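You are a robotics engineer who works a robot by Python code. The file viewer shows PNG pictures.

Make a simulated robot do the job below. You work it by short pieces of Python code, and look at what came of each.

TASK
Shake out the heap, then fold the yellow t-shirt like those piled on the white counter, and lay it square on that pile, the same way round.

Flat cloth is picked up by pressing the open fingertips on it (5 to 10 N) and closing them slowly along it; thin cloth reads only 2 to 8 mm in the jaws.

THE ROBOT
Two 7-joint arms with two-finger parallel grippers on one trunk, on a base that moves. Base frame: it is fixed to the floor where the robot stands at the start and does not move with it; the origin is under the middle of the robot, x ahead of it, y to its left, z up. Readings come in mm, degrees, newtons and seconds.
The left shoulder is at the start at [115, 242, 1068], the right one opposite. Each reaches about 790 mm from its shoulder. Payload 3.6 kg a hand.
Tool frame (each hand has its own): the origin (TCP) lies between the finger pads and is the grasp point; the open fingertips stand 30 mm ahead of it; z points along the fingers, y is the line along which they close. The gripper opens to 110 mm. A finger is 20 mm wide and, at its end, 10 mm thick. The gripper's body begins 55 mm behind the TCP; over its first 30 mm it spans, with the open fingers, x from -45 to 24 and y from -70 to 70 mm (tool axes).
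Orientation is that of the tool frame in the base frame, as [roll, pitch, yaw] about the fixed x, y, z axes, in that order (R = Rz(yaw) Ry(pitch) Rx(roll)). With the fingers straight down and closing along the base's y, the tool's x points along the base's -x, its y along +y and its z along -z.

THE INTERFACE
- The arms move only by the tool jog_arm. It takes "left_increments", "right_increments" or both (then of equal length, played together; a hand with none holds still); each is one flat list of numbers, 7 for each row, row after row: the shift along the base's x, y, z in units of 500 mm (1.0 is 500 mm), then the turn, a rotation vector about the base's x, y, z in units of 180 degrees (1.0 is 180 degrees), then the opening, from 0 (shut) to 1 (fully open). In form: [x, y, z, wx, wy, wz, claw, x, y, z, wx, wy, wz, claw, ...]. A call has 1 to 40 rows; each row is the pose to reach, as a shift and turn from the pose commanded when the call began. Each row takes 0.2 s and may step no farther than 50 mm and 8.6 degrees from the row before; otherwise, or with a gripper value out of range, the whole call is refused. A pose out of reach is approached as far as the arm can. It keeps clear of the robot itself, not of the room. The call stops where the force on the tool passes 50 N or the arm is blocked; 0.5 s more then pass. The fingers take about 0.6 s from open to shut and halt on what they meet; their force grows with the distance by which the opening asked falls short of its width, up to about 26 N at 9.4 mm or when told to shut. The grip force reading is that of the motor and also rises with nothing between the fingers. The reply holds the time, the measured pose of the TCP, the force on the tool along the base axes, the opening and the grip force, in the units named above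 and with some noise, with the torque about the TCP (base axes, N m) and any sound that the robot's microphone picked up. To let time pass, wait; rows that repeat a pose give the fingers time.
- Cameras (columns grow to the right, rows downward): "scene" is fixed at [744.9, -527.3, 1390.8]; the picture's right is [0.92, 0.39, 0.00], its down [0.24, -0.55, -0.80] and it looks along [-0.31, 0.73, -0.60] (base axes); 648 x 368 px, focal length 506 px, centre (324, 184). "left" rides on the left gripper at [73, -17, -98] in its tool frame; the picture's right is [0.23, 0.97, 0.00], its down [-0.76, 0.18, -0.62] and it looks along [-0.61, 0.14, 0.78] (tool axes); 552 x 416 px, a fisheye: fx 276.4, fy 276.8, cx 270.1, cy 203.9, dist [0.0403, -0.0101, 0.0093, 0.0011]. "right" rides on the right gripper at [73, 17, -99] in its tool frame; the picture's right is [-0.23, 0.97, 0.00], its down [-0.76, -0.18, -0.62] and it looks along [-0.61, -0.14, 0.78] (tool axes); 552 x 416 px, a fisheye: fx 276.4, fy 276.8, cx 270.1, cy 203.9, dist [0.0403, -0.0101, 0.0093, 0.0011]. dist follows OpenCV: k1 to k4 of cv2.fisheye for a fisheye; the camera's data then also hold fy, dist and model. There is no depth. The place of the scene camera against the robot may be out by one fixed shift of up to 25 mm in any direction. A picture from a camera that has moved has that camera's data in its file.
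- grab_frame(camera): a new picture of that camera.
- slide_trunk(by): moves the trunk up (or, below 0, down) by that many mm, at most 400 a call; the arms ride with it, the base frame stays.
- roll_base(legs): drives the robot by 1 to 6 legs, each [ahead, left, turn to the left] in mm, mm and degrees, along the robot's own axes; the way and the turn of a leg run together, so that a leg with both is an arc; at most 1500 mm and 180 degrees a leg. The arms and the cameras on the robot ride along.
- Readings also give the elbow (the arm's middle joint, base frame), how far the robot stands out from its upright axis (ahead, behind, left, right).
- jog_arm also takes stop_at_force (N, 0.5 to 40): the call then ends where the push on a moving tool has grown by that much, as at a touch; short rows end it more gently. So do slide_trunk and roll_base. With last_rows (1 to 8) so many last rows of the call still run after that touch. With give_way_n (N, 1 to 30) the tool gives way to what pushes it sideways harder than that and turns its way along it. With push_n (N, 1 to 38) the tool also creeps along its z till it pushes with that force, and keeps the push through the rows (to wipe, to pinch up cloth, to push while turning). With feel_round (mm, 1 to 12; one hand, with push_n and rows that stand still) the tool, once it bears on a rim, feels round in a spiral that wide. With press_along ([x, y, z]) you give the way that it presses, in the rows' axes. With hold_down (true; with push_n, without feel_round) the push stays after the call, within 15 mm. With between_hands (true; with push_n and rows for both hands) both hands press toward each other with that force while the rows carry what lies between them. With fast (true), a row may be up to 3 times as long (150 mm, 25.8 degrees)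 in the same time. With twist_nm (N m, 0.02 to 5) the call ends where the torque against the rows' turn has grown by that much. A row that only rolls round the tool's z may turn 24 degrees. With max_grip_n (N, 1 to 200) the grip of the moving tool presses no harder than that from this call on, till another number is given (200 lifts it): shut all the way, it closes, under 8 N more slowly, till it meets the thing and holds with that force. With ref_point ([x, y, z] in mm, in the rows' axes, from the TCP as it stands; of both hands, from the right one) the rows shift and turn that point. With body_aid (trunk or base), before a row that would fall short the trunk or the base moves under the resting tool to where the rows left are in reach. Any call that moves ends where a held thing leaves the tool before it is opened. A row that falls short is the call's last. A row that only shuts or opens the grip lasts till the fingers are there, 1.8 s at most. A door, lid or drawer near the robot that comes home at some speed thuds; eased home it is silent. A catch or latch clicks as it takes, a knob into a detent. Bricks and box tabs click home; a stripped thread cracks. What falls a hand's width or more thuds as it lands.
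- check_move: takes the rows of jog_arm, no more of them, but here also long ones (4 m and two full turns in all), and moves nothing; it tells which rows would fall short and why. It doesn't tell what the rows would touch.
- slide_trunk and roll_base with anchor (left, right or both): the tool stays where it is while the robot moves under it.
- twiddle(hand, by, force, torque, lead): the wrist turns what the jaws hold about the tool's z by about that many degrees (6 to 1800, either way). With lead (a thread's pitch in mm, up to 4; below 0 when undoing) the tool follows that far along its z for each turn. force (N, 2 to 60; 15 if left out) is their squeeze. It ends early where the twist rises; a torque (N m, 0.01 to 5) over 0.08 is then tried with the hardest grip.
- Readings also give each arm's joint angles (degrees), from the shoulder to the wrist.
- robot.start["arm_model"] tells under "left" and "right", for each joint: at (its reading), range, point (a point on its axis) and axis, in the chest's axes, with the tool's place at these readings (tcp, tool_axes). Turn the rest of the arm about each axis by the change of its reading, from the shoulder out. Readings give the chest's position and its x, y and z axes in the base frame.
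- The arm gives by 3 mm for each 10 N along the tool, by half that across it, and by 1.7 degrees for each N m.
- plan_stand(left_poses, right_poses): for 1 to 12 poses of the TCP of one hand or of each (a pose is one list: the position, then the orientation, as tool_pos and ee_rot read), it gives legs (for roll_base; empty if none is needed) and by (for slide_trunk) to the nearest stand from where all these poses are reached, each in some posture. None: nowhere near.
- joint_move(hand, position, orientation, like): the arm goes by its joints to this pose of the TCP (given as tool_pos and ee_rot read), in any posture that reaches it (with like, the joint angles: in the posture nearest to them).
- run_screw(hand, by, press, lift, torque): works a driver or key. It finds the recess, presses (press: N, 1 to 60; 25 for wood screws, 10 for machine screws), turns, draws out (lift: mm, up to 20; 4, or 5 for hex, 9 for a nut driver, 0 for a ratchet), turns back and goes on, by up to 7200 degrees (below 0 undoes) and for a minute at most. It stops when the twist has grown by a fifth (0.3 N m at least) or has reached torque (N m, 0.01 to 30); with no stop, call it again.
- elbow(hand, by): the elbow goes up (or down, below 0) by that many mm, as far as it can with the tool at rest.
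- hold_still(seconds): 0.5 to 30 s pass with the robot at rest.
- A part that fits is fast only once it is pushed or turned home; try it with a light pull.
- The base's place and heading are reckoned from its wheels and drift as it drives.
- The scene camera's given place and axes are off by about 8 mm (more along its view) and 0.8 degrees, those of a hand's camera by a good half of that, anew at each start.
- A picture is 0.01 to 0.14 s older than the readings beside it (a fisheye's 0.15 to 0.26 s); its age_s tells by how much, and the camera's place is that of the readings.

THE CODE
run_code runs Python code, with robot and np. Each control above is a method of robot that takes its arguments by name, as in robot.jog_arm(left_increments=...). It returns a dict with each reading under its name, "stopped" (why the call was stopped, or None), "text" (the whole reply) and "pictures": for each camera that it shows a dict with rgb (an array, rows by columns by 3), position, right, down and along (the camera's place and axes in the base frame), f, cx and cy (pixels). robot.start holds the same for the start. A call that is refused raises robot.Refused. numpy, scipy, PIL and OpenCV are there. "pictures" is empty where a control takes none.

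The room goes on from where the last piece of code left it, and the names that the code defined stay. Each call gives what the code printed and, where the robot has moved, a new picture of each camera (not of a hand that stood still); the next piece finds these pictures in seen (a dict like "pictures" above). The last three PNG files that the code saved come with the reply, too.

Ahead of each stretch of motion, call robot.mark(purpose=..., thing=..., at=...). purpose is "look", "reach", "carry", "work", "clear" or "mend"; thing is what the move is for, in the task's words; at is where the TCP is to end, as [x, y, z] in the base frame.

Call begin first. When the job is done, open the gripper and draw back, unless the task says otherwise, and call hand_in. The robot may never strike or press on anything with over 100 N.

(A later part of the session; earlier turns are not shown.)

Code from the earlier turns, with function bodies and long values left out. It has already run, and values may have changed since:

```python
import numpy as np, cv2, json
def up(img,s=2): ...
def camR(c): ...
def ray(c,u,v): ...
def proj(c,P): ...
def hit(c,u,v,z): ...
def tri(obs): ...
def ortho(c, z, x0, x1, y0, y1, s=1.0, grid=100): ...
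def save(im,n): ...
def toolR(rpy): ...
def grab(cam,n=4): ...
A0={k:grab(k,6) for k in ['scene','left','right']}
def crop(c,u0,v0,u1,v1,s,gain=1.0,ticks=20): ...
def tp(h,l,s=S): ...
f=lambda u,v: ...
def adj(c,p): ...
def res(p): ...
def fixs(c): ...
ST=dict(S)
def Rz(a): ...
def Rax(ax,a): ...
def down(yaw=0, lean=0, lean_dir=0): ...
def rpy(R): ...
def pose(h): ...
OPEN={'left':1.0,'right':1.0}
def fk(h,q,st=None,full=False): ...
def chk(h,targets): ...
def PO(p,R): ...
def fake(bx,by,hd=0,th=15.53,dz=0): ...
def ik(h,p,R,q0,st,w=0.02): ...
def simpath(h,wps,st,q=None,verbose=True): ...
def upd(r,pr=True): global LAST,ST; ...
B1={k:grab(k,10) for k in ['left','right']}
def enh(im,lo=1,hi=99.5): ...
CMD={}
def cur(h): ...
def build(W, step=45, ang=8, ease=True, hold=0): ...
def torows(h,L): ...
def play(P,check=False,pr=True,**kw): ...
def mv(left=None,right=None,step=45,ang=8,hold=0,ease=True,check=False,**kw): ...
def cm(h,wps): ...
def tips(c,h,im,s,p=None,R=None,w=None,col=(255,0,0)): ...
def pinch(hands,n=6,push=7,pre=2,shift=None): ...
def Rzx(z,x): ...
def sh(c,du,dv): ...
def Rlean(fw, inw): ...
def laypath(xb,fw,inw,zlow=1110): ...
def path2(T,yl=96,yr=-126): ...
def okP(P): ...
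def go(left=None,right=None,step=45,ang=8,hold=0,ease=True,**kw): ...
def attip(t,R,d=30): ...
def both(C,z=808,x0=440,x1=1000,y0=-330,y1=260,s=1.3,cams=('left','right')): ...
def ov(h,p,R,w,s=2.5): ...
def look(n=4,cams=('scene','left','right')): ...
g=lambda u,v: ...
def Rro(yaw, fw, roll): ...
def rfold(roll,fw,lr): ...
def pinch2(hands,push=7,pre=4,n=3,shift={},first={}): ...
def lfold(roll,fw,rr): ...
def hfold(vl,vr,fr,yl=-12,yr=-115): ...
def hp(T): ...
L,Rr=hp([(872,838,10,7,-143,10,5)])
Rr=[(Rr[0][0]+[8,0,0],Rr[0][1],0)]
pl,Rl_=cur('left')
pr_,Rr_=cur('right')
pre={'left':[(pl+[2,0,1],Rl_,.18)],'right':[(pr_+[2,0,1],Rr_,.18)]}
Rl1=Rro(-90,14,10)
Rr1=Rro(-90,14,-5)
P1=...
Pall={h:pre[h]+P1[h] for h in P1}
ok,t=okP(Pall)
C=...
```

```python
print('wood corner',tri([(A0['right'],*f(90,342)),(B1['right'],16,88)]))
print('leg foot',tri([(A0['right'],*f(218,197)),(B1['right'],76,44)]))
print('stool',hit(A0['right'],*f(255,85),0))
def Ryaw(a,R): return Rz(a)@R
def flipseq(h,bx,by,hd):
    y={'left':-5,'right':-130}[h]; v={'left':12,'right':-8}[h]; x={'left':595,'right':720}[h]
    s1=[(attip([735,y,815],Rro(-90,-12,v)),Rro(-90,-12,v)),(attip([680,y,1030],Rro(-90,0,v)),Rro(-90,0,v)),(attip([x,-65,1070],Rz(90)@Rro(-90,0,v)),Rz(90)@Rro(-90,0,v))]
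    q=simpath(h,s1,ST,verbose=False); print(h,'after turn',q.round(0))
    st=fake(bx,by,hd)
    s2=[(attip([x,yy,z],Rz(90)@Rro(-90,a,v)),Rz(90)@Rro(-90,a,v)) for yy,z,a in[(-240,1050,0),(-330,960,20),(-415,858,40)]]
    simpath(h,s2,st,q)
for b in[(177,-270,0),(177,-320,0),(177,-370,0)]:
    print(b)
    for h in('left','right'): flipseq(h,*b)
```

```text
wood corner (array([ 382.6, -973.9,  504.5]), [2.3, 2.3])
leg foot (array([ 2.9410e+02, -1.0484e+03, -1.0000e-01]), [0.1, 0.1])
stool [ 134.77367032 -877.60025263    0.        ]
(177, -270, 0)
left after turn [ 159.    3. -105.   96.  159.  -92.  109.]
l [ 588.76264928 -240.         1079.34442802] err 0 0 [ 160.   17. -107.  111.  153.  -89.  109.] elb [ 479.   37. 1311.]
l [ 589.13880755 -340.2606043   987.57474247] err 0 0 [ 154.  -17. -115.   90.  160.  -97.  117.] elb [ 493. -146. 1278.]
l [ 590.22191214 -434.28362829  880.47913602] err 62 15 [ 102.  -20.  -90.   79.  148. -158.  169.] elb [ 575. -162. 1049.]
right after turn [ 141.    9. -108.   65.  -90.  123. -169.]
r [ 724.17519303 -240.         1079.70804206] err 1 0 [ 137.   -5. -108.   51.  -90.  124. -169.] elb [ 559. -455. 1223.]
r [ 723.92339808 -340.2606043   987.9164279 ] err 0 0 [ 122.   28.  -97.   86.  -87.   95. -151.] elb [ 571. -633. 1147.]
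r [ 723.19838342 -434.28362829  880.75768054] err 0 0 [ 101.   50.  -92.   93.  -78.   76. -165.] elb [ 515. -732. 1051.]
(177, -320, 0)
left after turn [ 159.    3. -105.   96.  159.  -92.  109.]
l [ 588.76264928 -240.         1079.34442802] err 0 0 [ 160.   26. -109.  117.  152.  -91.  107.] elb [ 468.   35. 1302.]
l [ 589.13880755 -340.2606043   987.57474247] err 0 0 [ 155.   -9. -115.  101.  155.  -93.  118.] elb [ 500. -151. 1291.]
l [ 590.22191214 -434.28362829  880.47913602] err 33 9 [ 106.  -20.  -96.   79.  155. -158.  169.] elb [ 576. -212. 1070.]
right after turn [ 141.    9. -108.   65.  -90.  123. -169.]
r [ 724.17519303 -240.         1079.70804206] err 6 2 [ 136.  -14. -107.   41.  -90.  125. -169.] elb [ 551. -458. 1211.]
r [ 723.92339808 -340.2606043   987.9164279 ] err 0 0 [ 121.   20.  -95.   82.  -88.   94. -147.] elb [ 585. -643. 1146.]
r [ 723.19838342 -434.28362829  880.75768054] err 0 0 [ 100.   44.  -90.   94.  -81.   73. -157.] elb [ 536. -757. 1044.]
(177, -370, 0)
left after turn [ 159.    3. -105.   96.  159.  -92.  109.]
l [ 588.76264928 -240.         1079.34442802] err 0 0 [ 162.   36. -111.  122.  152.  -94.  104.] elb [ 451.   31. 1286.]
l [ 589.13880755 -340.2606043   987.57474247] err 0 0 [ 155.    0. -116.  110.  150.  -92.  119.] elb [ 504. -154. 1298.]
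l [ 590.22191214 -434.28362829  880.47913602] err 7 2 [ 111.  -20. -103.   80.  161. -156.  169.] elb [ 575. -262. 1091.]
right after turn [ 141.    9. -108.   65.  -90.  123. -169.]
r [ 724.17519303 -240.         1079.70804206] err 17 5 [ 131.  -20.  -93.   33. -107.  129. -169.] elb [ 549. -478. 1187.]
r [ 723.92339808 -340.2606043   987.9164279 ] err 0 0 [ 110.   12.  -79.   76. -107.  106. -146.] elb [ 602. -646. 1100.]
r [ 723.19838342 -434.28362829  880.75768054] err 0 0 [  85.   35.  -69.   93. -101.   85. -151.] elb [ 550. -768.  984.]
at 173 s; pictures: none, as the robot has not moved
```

```python
print(ST['left_tool_pos'], ST['right_tool_pos'], OPEN)
def tr(h,x,v,spin,bx,by,lean,q,verbose=True):
    # after the turn: closing along y; v>0 = fingertips toward +x
    st=fake(bx,by,0.8)
    Rf=lambda a: Rz(90)@Rro(-90+spin,a,v)
    s2=[(attip([x,yy,z],Rf(a)),Rf(a)) for yy,z,a in[(-245,1040,0),(-290,985,8),(-350,925,lean*.7),(-410,860,lean)]]
    return simpath(h,s2,st,q,verbose)
print('left near, right far')
for by,lean in[(-330,25),(-370,30),(-400,35)]:
    print(by,lean)
    for h,x,v,spin,y in(('left',585,7,0,7),('right',729,-5,0,-137)):
        s1=[(attip([735,y,815],Rro(-90+spin,-11,v)),Rro(-90+spin,-11,v)),(attip([700,y,1030],Rro(-90+spin,0,v)),Rro(-90+spin,0,v)),(attip([x,-245-by-17,1040],Rz(90)@Rro(-90+spin,0,v)),Rz(90)@Rro(-90+spin,0,v))]
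        q=simpath(h,s1,ST,verbose=False); tr(h,x,v,spin,177,by,lean,q)
print('left far, right near')
for by,lean in[(-370,35)]:
    for h,x,v in(('left',729,-5),('right',585,7)):
        R0=Rz(90)@Rro(-90,-11,v)
        q=simpath(h,[(attip([x,20,815],R0),R0),(attip([x,-245-by-17,1040],Rz(90)@Rro(-90,0,v)),Rz(90)@Rro(-90,0,v))],ST); tr(h,x,v,0,177,by,lean,q)
```

```text
[780.4, 44.6, 976.0] [774.7, -164.7, 975.0] {'left': 0.7, 'right': 0.7}
left near, right far
-330 25
l [ 581.3439197  -245.         1069.77638455] err 0 0 [ 158.   26. -109.  117.  156.  -92.  106.] elb [ 472.   29. 1295.]
l [ 581.37950042 -294.17519303 1014.48660282] err 0 0 [ 154.   11. -111.  113.  151.  -88.  112.] elb [ 502.  -53. 1295.]
l [ 581.51313424 -359.02117399  953.39824268] err 0 0 [ 149.  -10. -115.  100.  153.  -90.  117.] elb [ 519. -163. 1267.]
l [ 581.68646595 -422.67854785  886.98656919] err 0 0 [ 113.  -20.  -98.   80.  146. -136.  150.] elb [ 572. -217. 1099.]
r [ 731.61467228 -245.         1069.88584094] err 2 1 [ 135.  -15. -109.   39.  -90.  123. -169.] elb [ 554. -459. 1207.]
r [ 731.58922647 -294.17519303 1014.59499399] err 0 0 [ 129.    4. -102.   67.  -89.  104. -151.] elb [ 586. -560. 1186.]
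r [ 731.49365728 -359.02117399  953.50263309] err 0 0 [ 120.   22.  -99.   85.  -90.   89. -145.] elb [ 588. -658. 1138.]
r [ 731.36969785 -422.67854785  887.08577037] err 0 0 [ 110.   36.  -98.   93.  -90.   78. -149.] elb [ 566. -728. 1086.]
-370 30
l [ 581.3439197  -245.         1069.77638455] err 0 0 [ 158.   34. -110.  120.  155.  -95.  104.] elb [ 460.   26. 1281.]
l [ 581.37950042 -294.17519303 1014.48660282] err 0 0 [ 154.   18. -112.  118.  149.  -90.  112.] elb [ 499.  -51. 1289.]
l [ 581.58675499 -360.75103849  952.79864979] err 0 0 [ 149.   -5. -116.  105.  152.  -93.  118.] elb [ 522. -179. 1271.]
l [ 581.83374158 -425.          885.78710545] err 0 0 [ 128.  -20. -112.   86.  150. -116.  136.] elb [ 558. -255. 1166.]
r [ 731.61467228 -245.         1069.88584094] err 10 3 [ 131.  -20.  -97.   33. -105.  127. -169.] elb [ 552. -473. 1186.]
r [ 731.58922647 -294.17519303 1014.59499399] err 0 0 [ 122.   -3.  -89.   58. -106.  114. -154.] elb [ 593. -560. 1154.]
r [ 731.44100686 -360.75103849  952.90083613] err 0 0 [ 108.   18.  -82.   82. -106.   98. -144.] elb [ 602. -675. 1083.]
r [ 731.26437262 -425.          885.88189747] err 0 0 [  95.   33.  -78.   92. -105.   87. -147.] elb [ 572. -750. 1022.]
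-400 35
l [ 581.3439197  -245.         1069.77638455] err 0 0 [ 159.   40. -110.  122.  155.  -98.  103.] elb [ 449.   23. 1269.]
l [ 581.37950042 -294.17519303 1014.48660282] err 0 0 [ 154.   24. -112.  122.  148.  -92.  111.] elb [ 493.  -50. 1281.]
l [ 581.67310852 -362.44079728  952.09535673] err 0 0 [ 149.   -3. -118.  109.  151.  -96.  120.] elb [ 524. -195. 1272.]
l [ 582.00511435 -427.20729309  884.39138628] err 0 0 [ 131.  -20. -117.   89.  154. -114.  134.] elb [ 552. -284. 1181.]
r [ 731.61467228 -245.         1069.88584094] err 23 6 [ 129.  -20.  -90.   36. -110.  123. -163.] elb [ 554. -502. 1180.]
r [ 731.58922647 -294.17519303 1014.59499399] err 4 1 [ 120.  -10.  -86.   49. -112.  118. -157.] elb [ 587. -554. 1145.]
r [ 731.37925051 -362.44079728  952.19495781] err 0 0 [ 102.   14.  -74.   80. -113.  101. -143.] elb [ 606. -685. 1057.]
r [ 731.14181415 -427.20729309  884.4810477 ] err 0 0 [  87.   29.  -68.   91. -110.   89. -147.] elb [ 572. -763.  987.]
left far, right near
l [731.56663339  25.72426986 844.33675387] err 0 0 [ 110.   18. -105.   83.  130.  -84.   84.] elb [ 592.  299. 1088.]
l [ 731.61467228  108.         1069.88584094] err 1 1 [ 128.   23.  -90.   76.  161. -133.  105.] elb [ 563.  321. 1185.]
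l [ 731.61467228 -245.         1069.88584094] err 2 1 [ 128.   22.  -90.   76.  161. -133.  105.] elb [ 564.  -31. 1184.]
l [ 731.58922647 -294.17519303 1014.59499399] err 0 0 [ 125.   12.  -94.   73.  157. -132.  108.] elb [ 583.  -85. 1168.]
l [ 731.37925051 -362.44079728  952.19495781] err 0 0 [ 121.  -10. -105.   56.  158. -139.  112.] elb [ 584. -202. 1141.]
l [ 731.14181415 -427.20729309  884.4810477 ] err 22 5 [ 103.  -20.  -90.   45.  144. -159.  129.] elb [ 574. -257. 1055.]
r [581.41109219  25.72426986 844.2293085 ] err 0 0 [ 111.   -2. -102.  103. -126.  108. -109.] elb [ 604. -217. 1094.]
r [ 581.3439197   108.         1069.77638455] err 0 0 [ 133.   -9.  -82.   82. -111.  120. -126.] elb [ 561. -178. 1213.]
r [ 581.3439197  -245.         1069.77638455] err 0 0 [ 133.   -9.  -82.   83. -111.  120. -126.] elb [ 562. -531. 1212.]
r [ 581.37950042 -294.17519303 1014.48660282] err 0 0 [ 121.    5.  -79.  105. -117.  111. -114.] elb [ 597. -604. 1156.]
r [ 581.67310852 -362.44079728  952.09535673] err 0 0 [ 102.   27.  -75.  127. -124.   95. -109.] elb [ 588. -722. 1060.]
r [ 582.00511435 -427.20729309  884.39138628] err 0 0 [  85.   48.  -75.  136. -125.   76. -116.] elb [ 518. -819.  995.]
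at 173 s; pictures: none, as the robot has not moved
```

```python
RL=Rro(-90,0,8); RR=Rro(-90,0,-6)
L=[(attip([776,0,870],RL),RL,.3),(attip([776,-2,823],RL),RL,.3)]
Rr=[(attip([767,-132,870],RR),RR,.3),(attip([767,-130,820],RR),RR,.3)]
robot.mark(purpose='reach',thing='yellow t-shirt (folded)',at=L[-1][0].tolist())
r=go(L,Rr,step=28,ang=5)
pl,_=cur('left'); pr_,_=cur('right')
P=build({'left':[(pl+[-165,0,0],RL,None)],'right':[(pr_+[-165,0,0],RR,None)]},20,5)
P={h:[(cur(h)[0],cur(h)[1],.3)]*4+P[h] for h in P}
print(okP(P))
```

```text
t 175.1 stopped: None
  left [775.6, 1.7, 853.8] [179.9, 7.7, 89.9] F [-0.2, -0.2, 0.7] w 32.6 0.0 q [100.0, 11.0, -86.0, 70.0, 119.0, -102.0, -0.0] elb [598.0, 256.0, 1041.0]
  right [767.2, -133.1, 849.9] [179.9, -5.9, 89.7] F [-0.1, -0.1, 1.1] w 33.4 0.0 q [99.0, 28.0, -86.0, 84.0, -125.0, 103.0, -66.0] elb [583.0, -377.0, 1040.0]
   left joints allow a turn about the tool's z of: [180.0, -200.0] | right joints allow a turn about the tool's z of: [260.0, -110.0] | robot x, y, heading: [176.9, -16.7, 0.8] | chest position: [272.1, -18.2, 1074.8]
(True, 'every row is in reach')
at 175 s; pictures: scene, right, left
```

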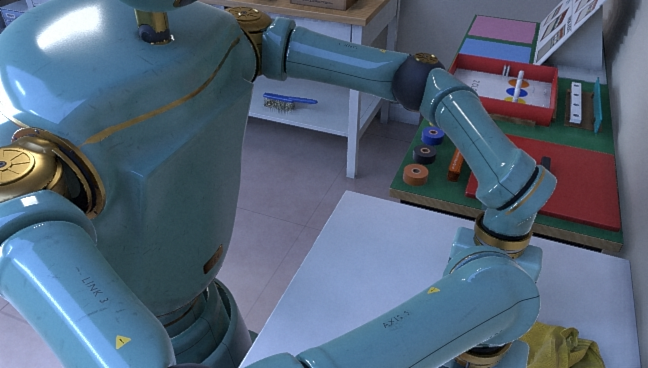

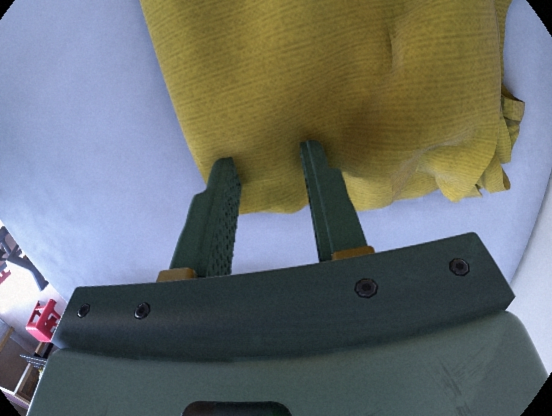

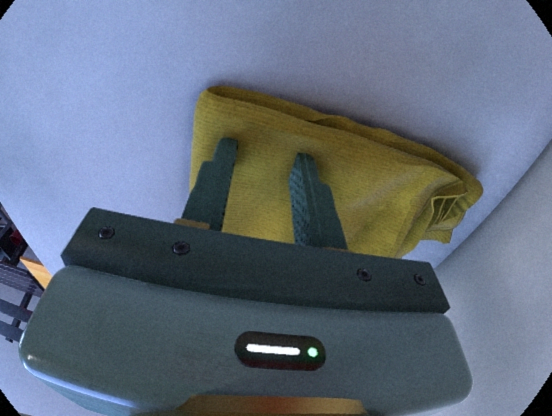

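```python
robot.mark(purpose='work',thing='yellow t-shirt (slide it off the wall)',at=P['left'][-1][0].tolist())
r=play(P,push_n=3); CMD.clear()
RL=Rro(-90,-8,7); RR=Rro(-90,-8,-5)
pl,_=cur('left'); pr_,_=cur('right')
L=[(pl+[3,0,45],None,.35),(attip([735,8,890],RL),RL,.6)]
Rr=[(pr_+[3,0,45],None,.35),(attip([728,-138,890],RR),RR,.6)]
robot.mark(purpose='reach',thing='yellow t-shirt (folded, collar end)',at=L[-1][0].tolist())
go(L,Rr,step=30,ang=6)
C=look(6); save(both(C,822,520,830,-220,80,2.5),'a'); save(np.vstack([up(enh(C['left']['rgb']),2)[:540],up(enh(C['right']['rgb']),2)[:540]]),'b')
```

```text
t 178.5 stopped: None
  left [611.2, 1.3, 849.4] [179.9, 7.7, 89.9] F [0.4, -0.3, 1.6] w 32.6 0.1 q [102.0, 22.0, -92.0, 113.0, 114.0, -96.0, 30.0] elb [587.0, 315.0, 1049.0]
  right [601.8, -132.3, 845.7] [179.9, -5.9, 89.7] F [0.7, -0.2, 2.1] w 33.4 0.0 q [95.0, 40.0, -85.0, 126.0, -131.0, 105.0, -38.0] elb [549.0, -436.0, 1025.0]
   left joints allow a turn about the tool's z of: [230.0, -200.0] | right joints allow a turn about the tool's z of: [230.0, -150.0] | robot x, y, heading: [176.9, -16.7, 0.8] | chest position: [272.1, -18.1, 1074.8]
t 180.8 stopped: None
  left [738.8, 11.6, 917.9] [-171.9, 7.3, 90.1] F [-0.4, -0.3, -0.1] w 64.9 0.0 q [108.0, 13.0, -87.0, 74.0, 138.0, -112.0, 7.0] elb [597.0, 271.0, 1085.0]
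  right [732.4, -141.0, 919.4] [-171.9, -5.1, 90.2] F [-0.1, 0.0, 0.0] w 64.5 0.1 q [108.0, 30.0, -88.0, 87.0, -116.0, 115.0, -70.0] elb [580.0, -385.0, 1087.0]
   left joints allow a turn about the tool's z of: [210.0, -190.0] | right joints allow a turn about the tool's z of: [260.0, -100.0] | robot x, y, heading: [176.9, -16.7, 0.8] | chest position: [272.2, -18.1, 1074.7]
at 181 s; pictures: scene, right, left, a.png, b.png
```

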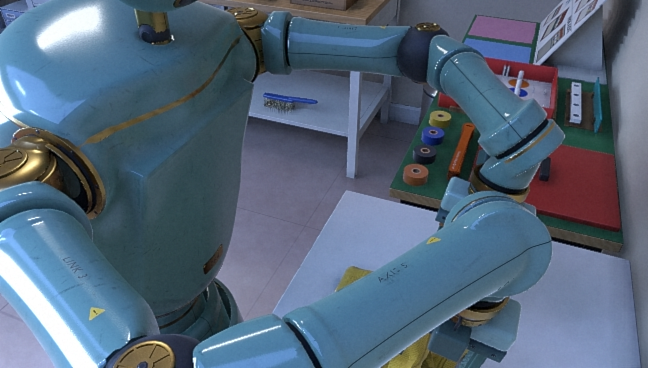

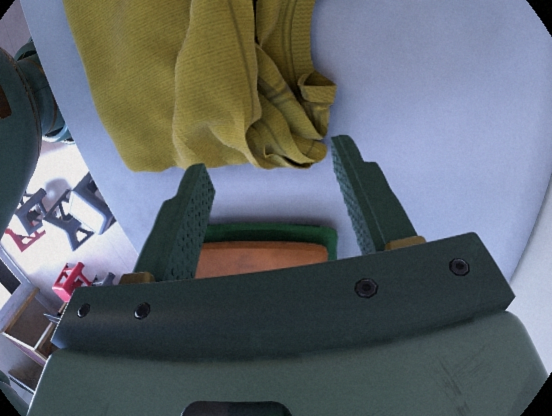

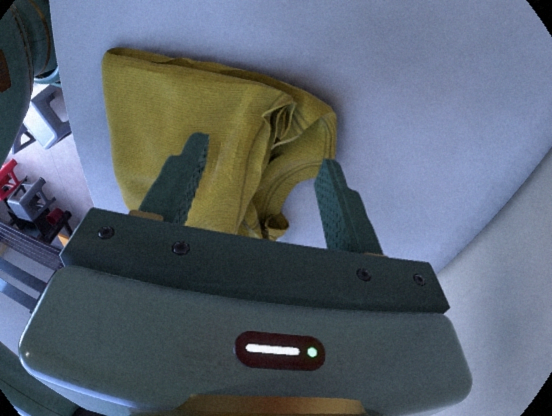

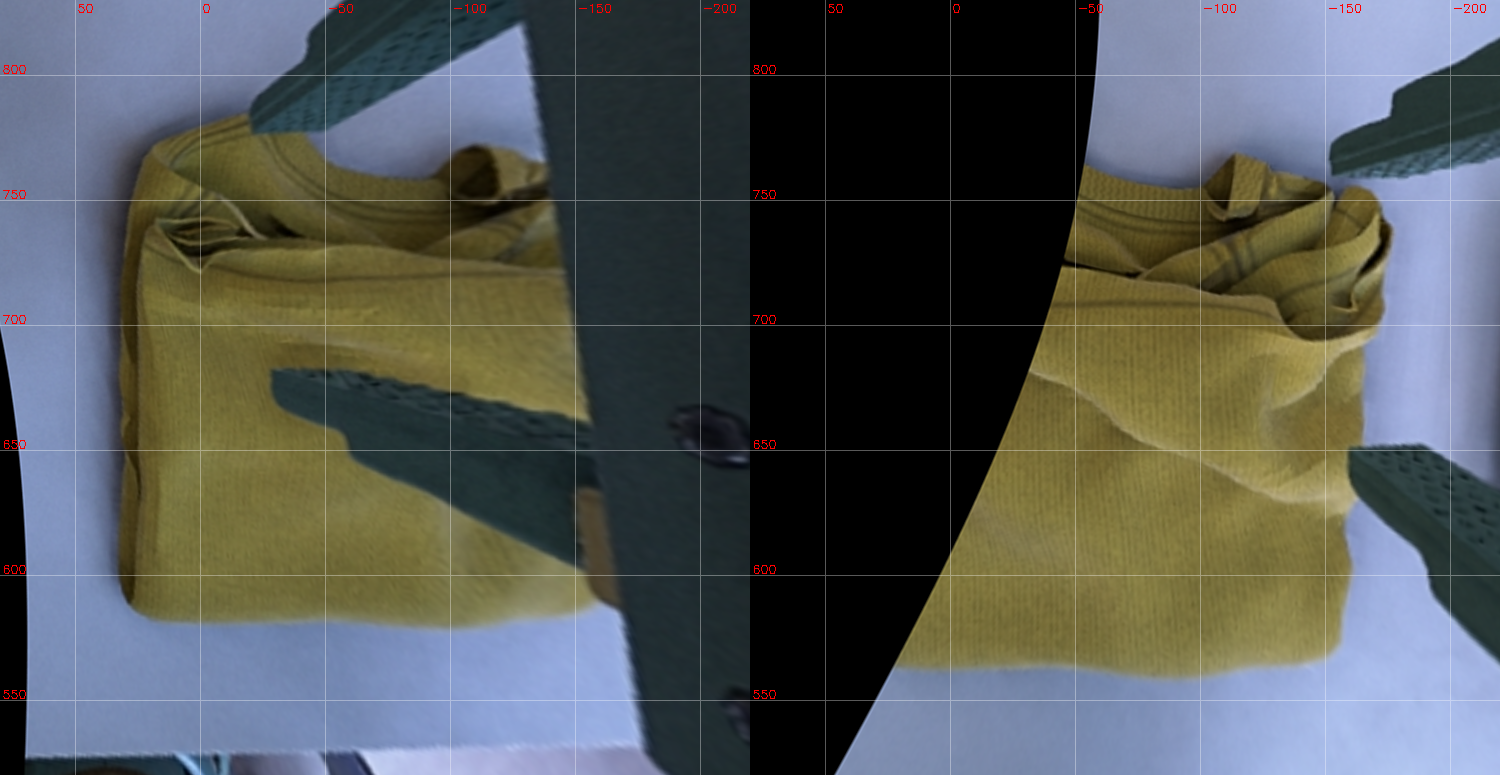

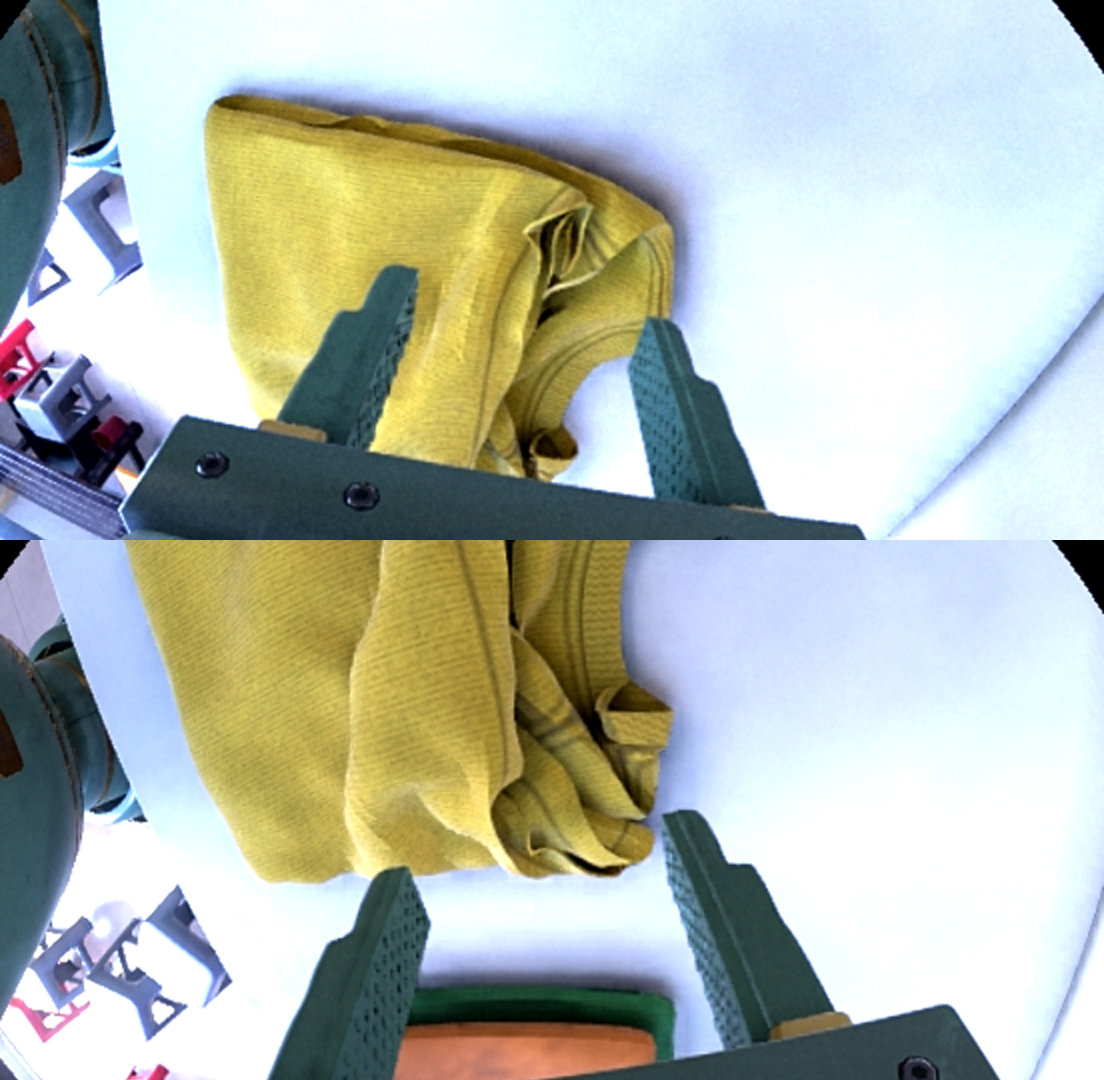

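```python
print([hit(C['left'],u/2,v/2,812).round(0) for u,v in[(668,222),(672,260),(671,310)]],[hit(C['right'],u/2,(v-540)/2,812).round(0) for u,v in[(655,812),(660,770),(672,715)]])
def edgepose(xfar,y,zfar,w,tilt,roll):
    # pose with the far finger's inner tip edge at (xfar,y,zfar); tilt>0: fingertips toward the robot
    R=Rro(-90,-tilt,roll); s=1 if R[0,1]>0 else -1
    return np.array([xfar,y,zfar],float)-R@np.array([0,s*w/2,30]),R
pL,RL=edgepose(781,6,816,72,15,5); pR,RR=edgepose(761,-138,813,76,15,-3)
L=[(pL+[0,0,40],RL,72/110),(pL,RL,72/110)]; Rr=[(pR+[0,0,40],RR,76/110),(pR,RR,76/110)]
robot.mark(purpose='reach',thing='yellow t-shirt (folded, collar end)',at=pL.tolist())
go(L,Rr,step=18,ang=5); print(ST['left_ft_torque'],ST['right_ft_torque'])
C=look(3,('left','right')); save(np.hstack([crop(C['left'],160,60,400,260,3,1.3),crop(C['right'],160,60,400,260,3,1.3)]),'a')
```

```text
[array([772.,  16., 812.]), array([780.,   1., 812.]), array([787., -21., 812.])] [array([ 757., -155.,  812.]), array([ 762., -138.,  812.]), array([ 769., -118.,  812.])]
t 182.1 stopped: None
  left [753.6, 9.2, 852.8] [-164.8, 5.4, 90.2] F [-0.2, -0.1, 0.0] w 70.8 0.0 q [101.0, 6.0, -89.0, 59.0, 139.0, -114.0, -1.0] elb [600.0, 234.0, 1047.0]
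  right [732.3, -140.1, 851.3] [-164.8, -2.9, 90.1] F [0.1, 0.0, 0.3] w 74.4 0.2 q [103.0, 26.0, -92.0, 79.0, -115.0, 114.0, -74.0] elb [589.0, -364.0, 1055.0]
   left joints allow a turn about the tool's z of: [200.0, -190.0] | right joints allow a turn about the tool's z of: [270.0, -100.0] | robot x, y, heading: [176.9, -16.7, 0.8] | chest position: [272.3, -18.1, 1074.8]
[0.01, -0.03, 0.01] [0.0, -0.02, -0.01]
at 183 s; pictures: scene, right, left, a.png
```

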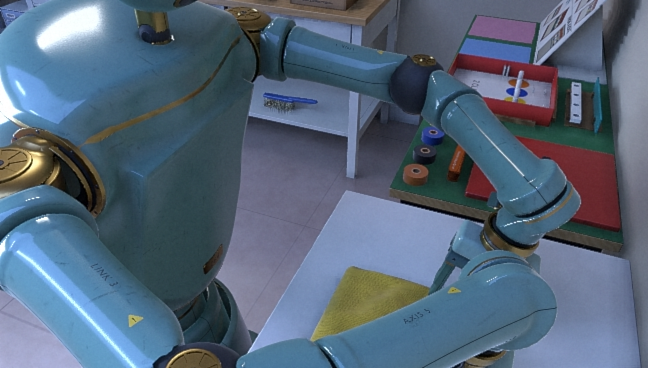

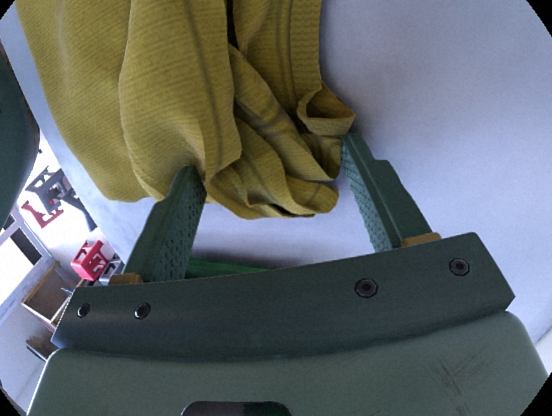

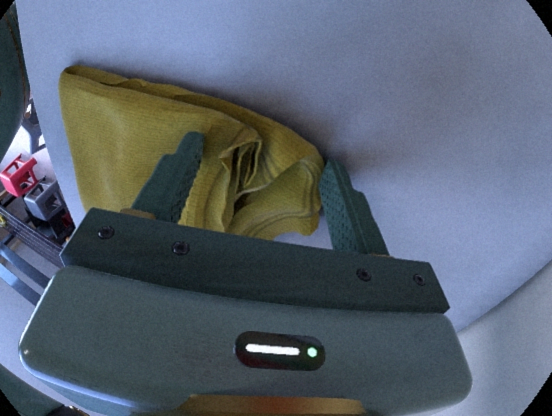

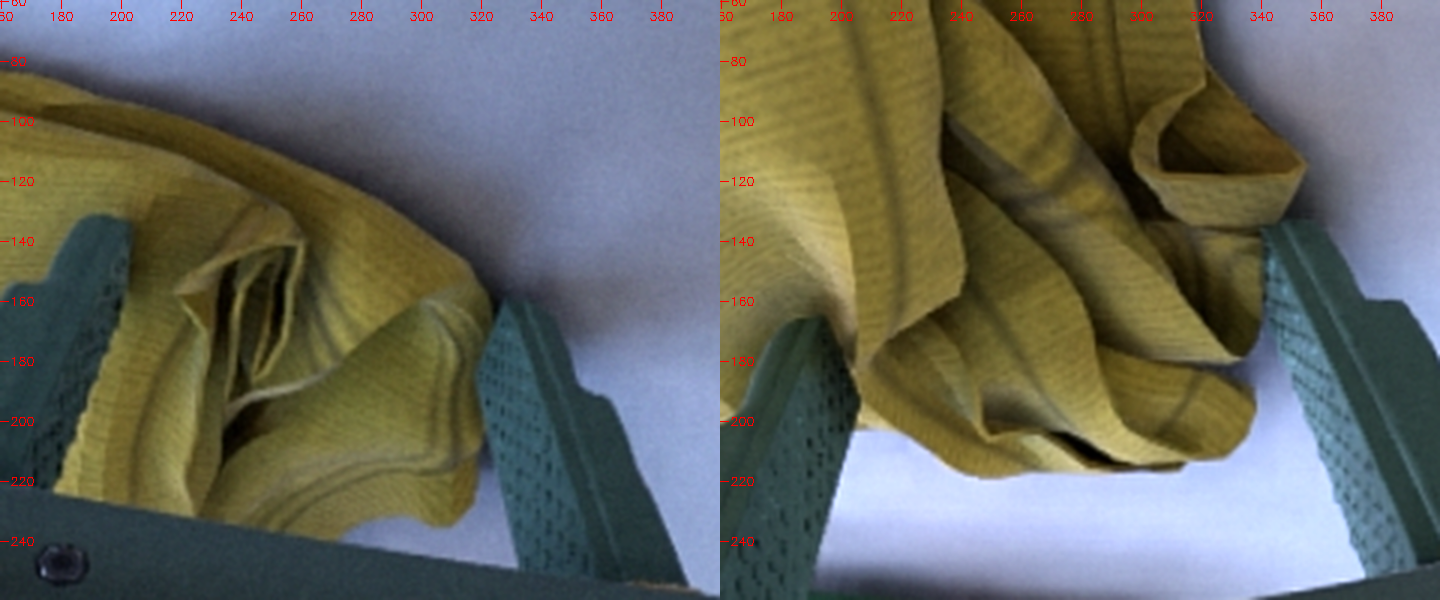

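```python
P={h:[(cur(h)[0]+[3.5,0,-3],cur(h)[1],OPEN[h])]*6 for h in('left','right')}
robot.mark(purpose='work',thing='yellow t-shirt (folded, collar end)',at=P['left'][0][0].tolist())
r=play(P,push_n=6); CMD.clear()
for h in('left','right'):
    p,R=pose(h); w=ST[h+'_grip_width']; s=1 if R[0,1]>0 else -1
    print(h,ST[h+'_ft_torque'],'far tip',(p+R@[0,s*w/2,30]).round(1),'near tip',(p+R@[0,-s*w/2,30]).round(1))
```

```text
t 184.8 stopped: None
  left [755.7, 8.8, 847.2] [-165.3, 5.3, 90.2] F [-1.1, 1.5, 6.3] w 70.4 0.0 q [100.0, 6.0, -89.0, 58.0, 138.0, -114.0, -2.0] elb [600.0, 231.0, 1044.0]
  right [733.7, -139.6, 842.5] [-165.3, -2.8, 90.0] F [1.1, -1.5, 5.4] w 74.4 0.0 q [102.0, 25.0, -92.0, 78.0, -116.0, 112.0, -74.0] elb [589.0, -363.0, 1050.0]
   left joints allow a turn about the tool's z of: [200.0, -190.0] | right joints allow a turn about the tool's z of: [270.0, -100.0] | robot x, y, heading: [176.9, -16.7, 0.8] | chest position: [271.5, -18.1, 1075.2]
left [0.1, -0.24, 0.05] far tip [782.1   5.4 809.4] near tip [714.    6.8 827.2]
right [-0.11, -0.22, -0.04] far tip [ 762.1 -137.7  804.1] near tip [ 690.1 -138.6  822.9]
at 185 s; pictures: scene, right, left
```

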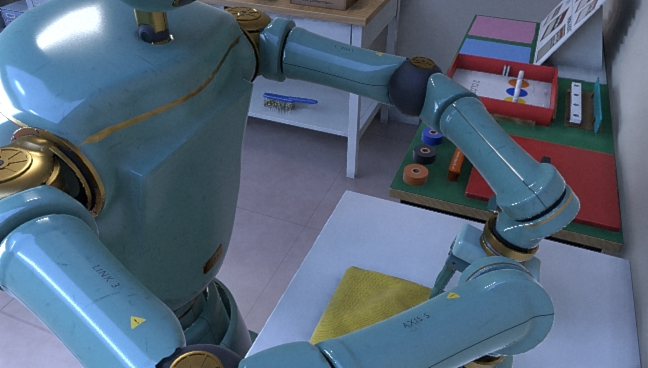

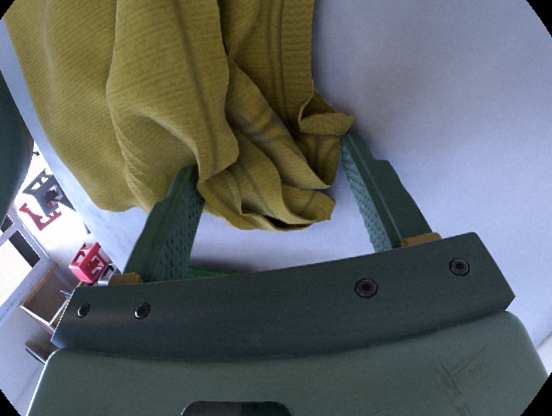

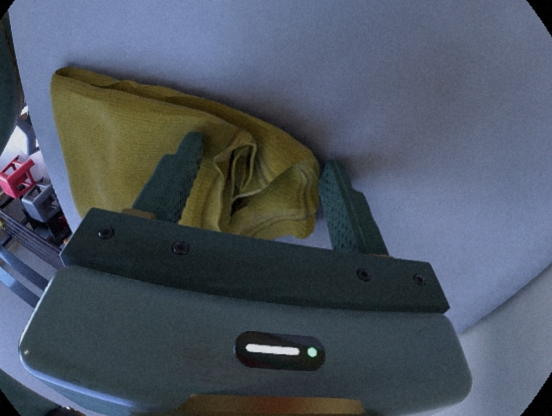

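```python
P={}
for h,roll in(('left',5),('right',-3)):
    p,R=pose(h); w0=ST[h+'_grip_width']; s=1 if R[0,1]>0 else -1; far=p+R@[0,s*w0/2,30]; rows=[]
    for w,tilt in[(62,15),(51,16),(41,20),(32,25),(22,27),(11,27),(0,27),(0,27)]:
        wz=max(w,6); dz=10*(np.sin(np.radians(tilt))-np.sin(np.radians(15)))+max(0,14-wz*np.sin(np.radians(tilt)))*(w<32)
        pp,RR_=edgepose(far[0]-(w0-wz)*0.55,far[1],far[2]+dz,wz,tilt,roll); rows.append((pp,RR_,w/110))
    P[h]=rows
ok,t=okP(P); print(t)
if ok: r=play(P,push_n=6); CMD.clear()
```

```text
every row is in reach
t 189.2 stopped: None
  left [754.7, 7.4, 842.8] [-152.3, 5.0, 90.1] F [0.5, -0.5, 3.6] w 8.6 15.0 q [99.0, -5.0, -89.0, 32.0, 155.0, -132.0, -4.0] elb [595.0, 170.0, 1037.0]
  right [733.4, -139.2, 840.0] [-152.7, -3.4, 90.1] F [0.0, 0.4, 2.4] w 10.1 25.2 q [103.0, 19.0, -98.0, 63.0, -109.0, 122.0, -88.0] elb [599.0, -330.0, 1052.0]
   left joints allow a turn about the tool's z of: [190.0, -180.0] | right joints allow a turn about the tool's z of: [280.0, -80.0] | robot x, y, heading: [176.9, -16.7, 0.8] | chest position: [272.0, -18.3, 1075.0]
at 189 s; pictures: scene, right, left
```

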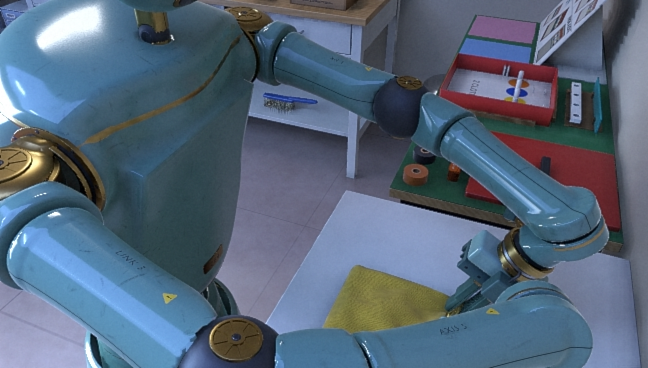

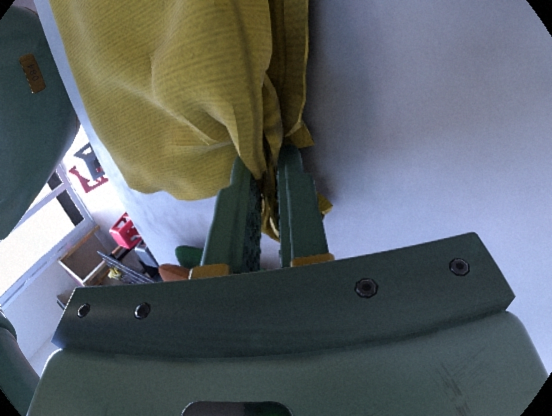

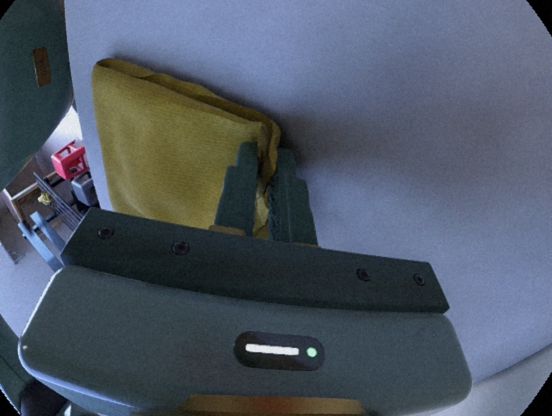

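```python
def tip(h): p,R=cur(h); return p+R[:,2]*30
tl,tr_=tip('left'),tip('right'); print(tl,tr_)
L=[(attip(tl+[-6,0,40],Rro(-90,-22,5)),Rro(-90,-22,5),0),(attip(tl+[-35,0,100],Rro(-90,-14,5)),Rro(-90,-14,5),0)]
Rr=[(attip(tr_+[-6,0,40],Rro(-90,-22,-3)),Rro(-90,-22,-3),0),(attip(tr_+[-33,0,100],Rro(-90,-14,-3)),Rro(-90,-14,-3),0)]
robot.mark(purpose='carry',thing='yellow t-shirt (folded)',at=L[-1][0].tolist())
go(L,Rr,step=20,ang=5)
```

```text
[740.75880033   5.06065029 816.33926693] [ 719.63777492 -137.64299726  813.3884066 ]
t 191.0 stopped: None
  left [712.4, 7.6, 944.2] [-166.1, 5.1, 89.9] F [-0.2, -0.3, -0.1] w 8.4 13.5 q [109.0, 12.0, -84.0, 74.0, 149.0, -123.0, 16.0] elb [598.0, 263.0, 1091.0]
  right [693.4, -139.5, 941.2] [-166.1, -2.8, 90.2] F [0.1, 0.3, -0.4] w 9.5 23.5 q [113.0, 30.0, -90.0, 91.0, -112.0, 121.0, -69.0] elb [578.0, -388.0, 1104.0]
   left joints allow a turn about the tool's z of: [220.0, -180.0] | right joints allow a turn about the tool's z of: [270.0, -100.0] | robot x, y, heading: [176.9, -16.7, 0.8] | chest position: [272.7, -18.0, 1073.8]
at 191 s; pictures: scene, right, left
```

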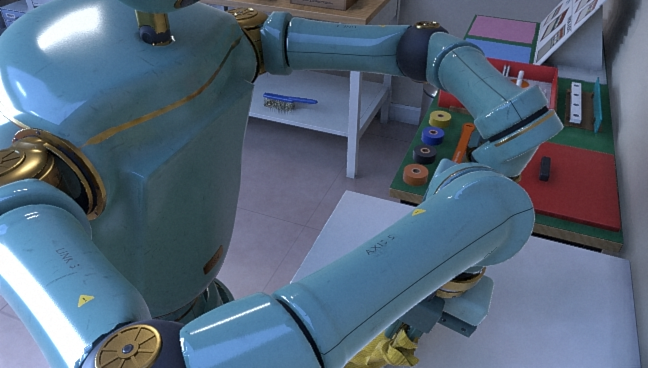

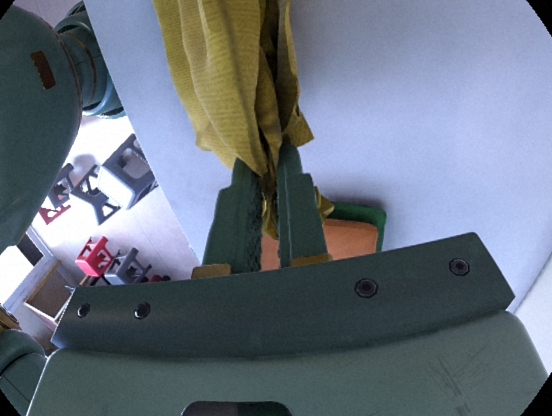

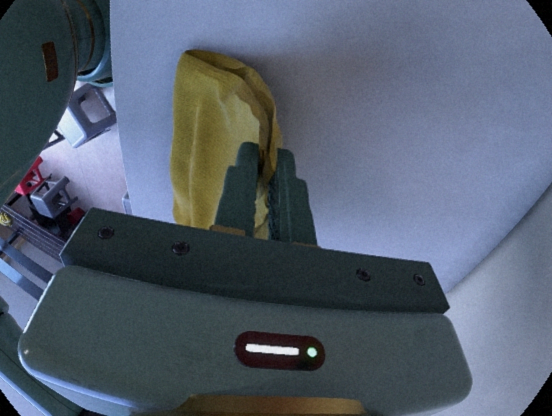

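```python
def pair(cx,cy,z,psi,lean,d=3,half=71.5,vl=5,vr=-3):
    Z=Rz(psi); c=np.array([cx,cy,z],float); RL=Z@Rro(-90,lean,vl); RR=Z@Rro(-90,lean,vr)
    return (attip(c+Z@[d,half,1.5],RL),RL,0),(attip(c+Z@[-d,-half,-1.5],RR),RR,0)
def pairs(T):
    X=[pair(*t) for t in T]; return [x[0] for x in X],[x[1] for x in X]
for cy,z in[(75,1015),(60,1015),(45,1010),(30,1010)]:
    L,Rr=pairs([(665,-62,975,0,-6,8),(655,-45,z,20,0,7),(655,-45+(cy+45)*.35,z,43,0,6),(655,-45+(cy+45)*.7,z,66,0,4),(657,cy,z,90,0,3)])
    ok,t=okP(build({'left':L,'right':Rr},25,6)); print(cy,t[:200])
    if ok: break
```

```text
75 every row is in reach
at 191 s; pictures: scene
```

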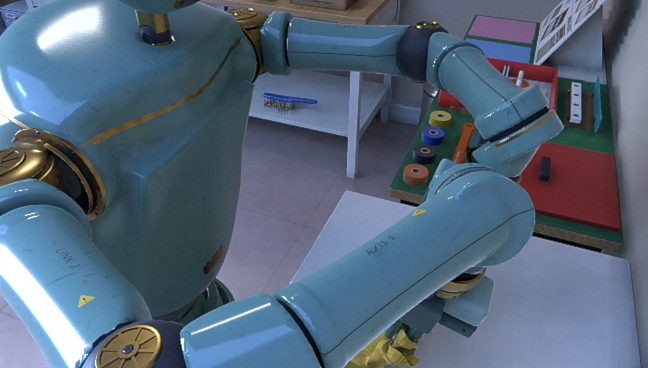

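```python
robot.mark(purpose='carry',thing='yellow t-shirt (folded)',at=L[-1][0].tolist())
go(L,Rr,step=25,ang=6)
C=look(5); save(enh(crop(C['scene'],320,80,520,330,4)),'a')
```

```text
t 195.7 stopped: None
  left [583.2, 77.4, 1045.8] [179.8, 4.6, 179.9] F [0.3, 0.0, 0.0] w 8.1 13.9 q [150.0, 30.0, -105.0, 119.0, 152.0, -96.0, 110.0] elb [496.0, 356.0, 1263.0]
  right [729.8, 72.1, 1042.0] [-179.9, -2.7, -179.9] F [-0.6, -0.2, -0.5] w 8.1 20.0 q [129.0, -13.0, -99.0, 44.0, -103.0, 122.0, -164.0] elb [566.0, -156.0, 1185.0]
   left joints allow a turn about the tool's z of: [320.0, -80.0] | right joints allow a turn about the tool's z of: [350.0, -10.0] | robot x, y, heading: [176.9, -16.7, 0.8] | chest position: [272.7, -18.0, 1073.7]
at 197 s; pictures: scene, right, left, a.png
```

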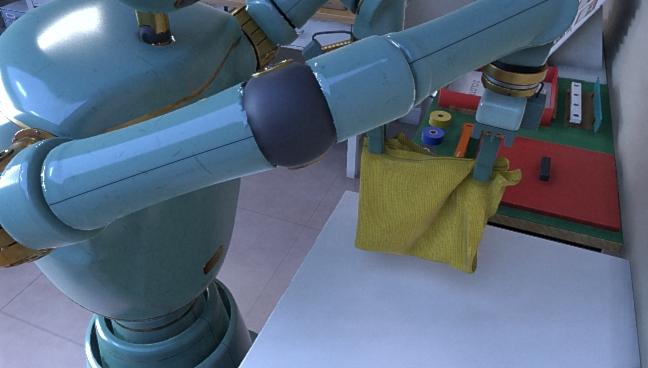

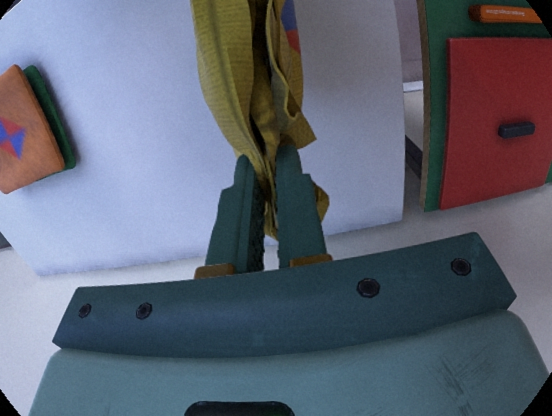

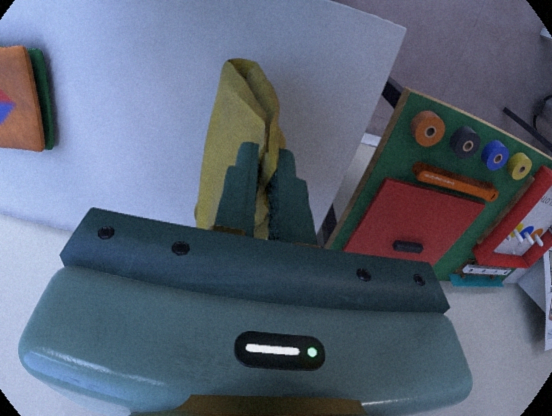

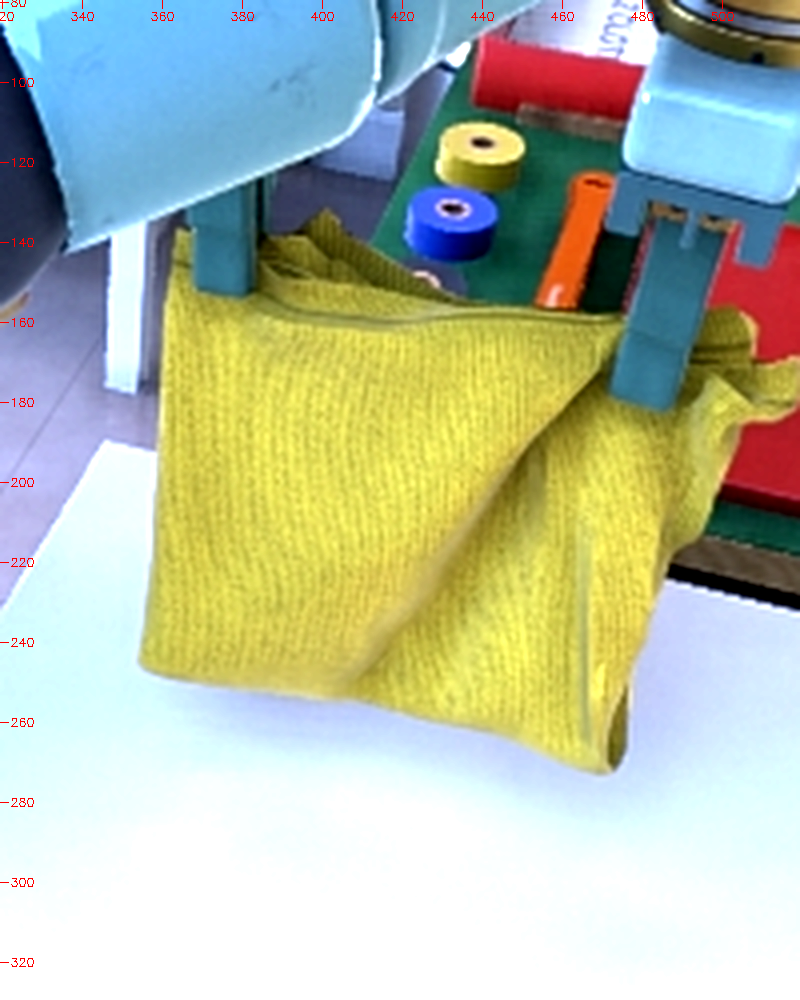

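```python
def hity(c,u,v,y):
    d=ray(c,u,v); return (c['position']+d*(y-c['position'][1])/d[1]).round(0)
for n,uv,y in[('botL',(355,246),65),('botM',(410,255),55),('botR',(472,272),60),('tipL',(375,153),65),('tipR',(479,181),58),('edgeL',(362,155),72),('lobe',(520,175),72),('edgeR',(488,220),72),('hps',(401,132),85)]: print(n,hity(C['scene'],*uv,y))
robot.mark(purpose='carry',thing='yellow t-shirt (folded)',at=[583,-243,1046])
upd(robot.roll_base(legs=[[-4.5,-320,0]])); CMD.clear()
C=look(6); save(both(C,836,500,830,-520,-160,2.1),'a')
```

```text
botL [558.  65. 824.]
botM [650.  55. 847.]
botR [743.  60. 842.]
tipL [ 580.   65. 1010.]
tipR [ 725.   58. 1006.]
edgeL [559.  72. 997.]
lobe [ 772.   72. 1019.]
edgeR [748.  72. 936.]
hps [ 609.   85. 1040.]
t 199.6 stopped: None
  left [581.9, -240.2, 1045.6] [179.8, 4.6, 179.9] F [-0.2, -0.2, -0.2] w 8.1 13.8 q [150.0, 30.0, -104.0, 119.0, 152.0, -96.0, 110.0] elb [494.0, 38.0, 1263.0]
  right [728.8, -245.0, 1042.1] [-179.9, -2.7, -179.9] F [-0.2, 0.0, -0.4] w 8.1 20.4 q [129.0, -14.0, -99.0, 44.0, -103.0, 122.0, -164.0] elb [565.0, -473.0, 1185.0]
   robot x, y, heading: [177.3, -335.9, 0.8] | chest position: [271.5, -336.6, 1073.9]
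at 201 s; pictures: scene, right, left, a.png
```

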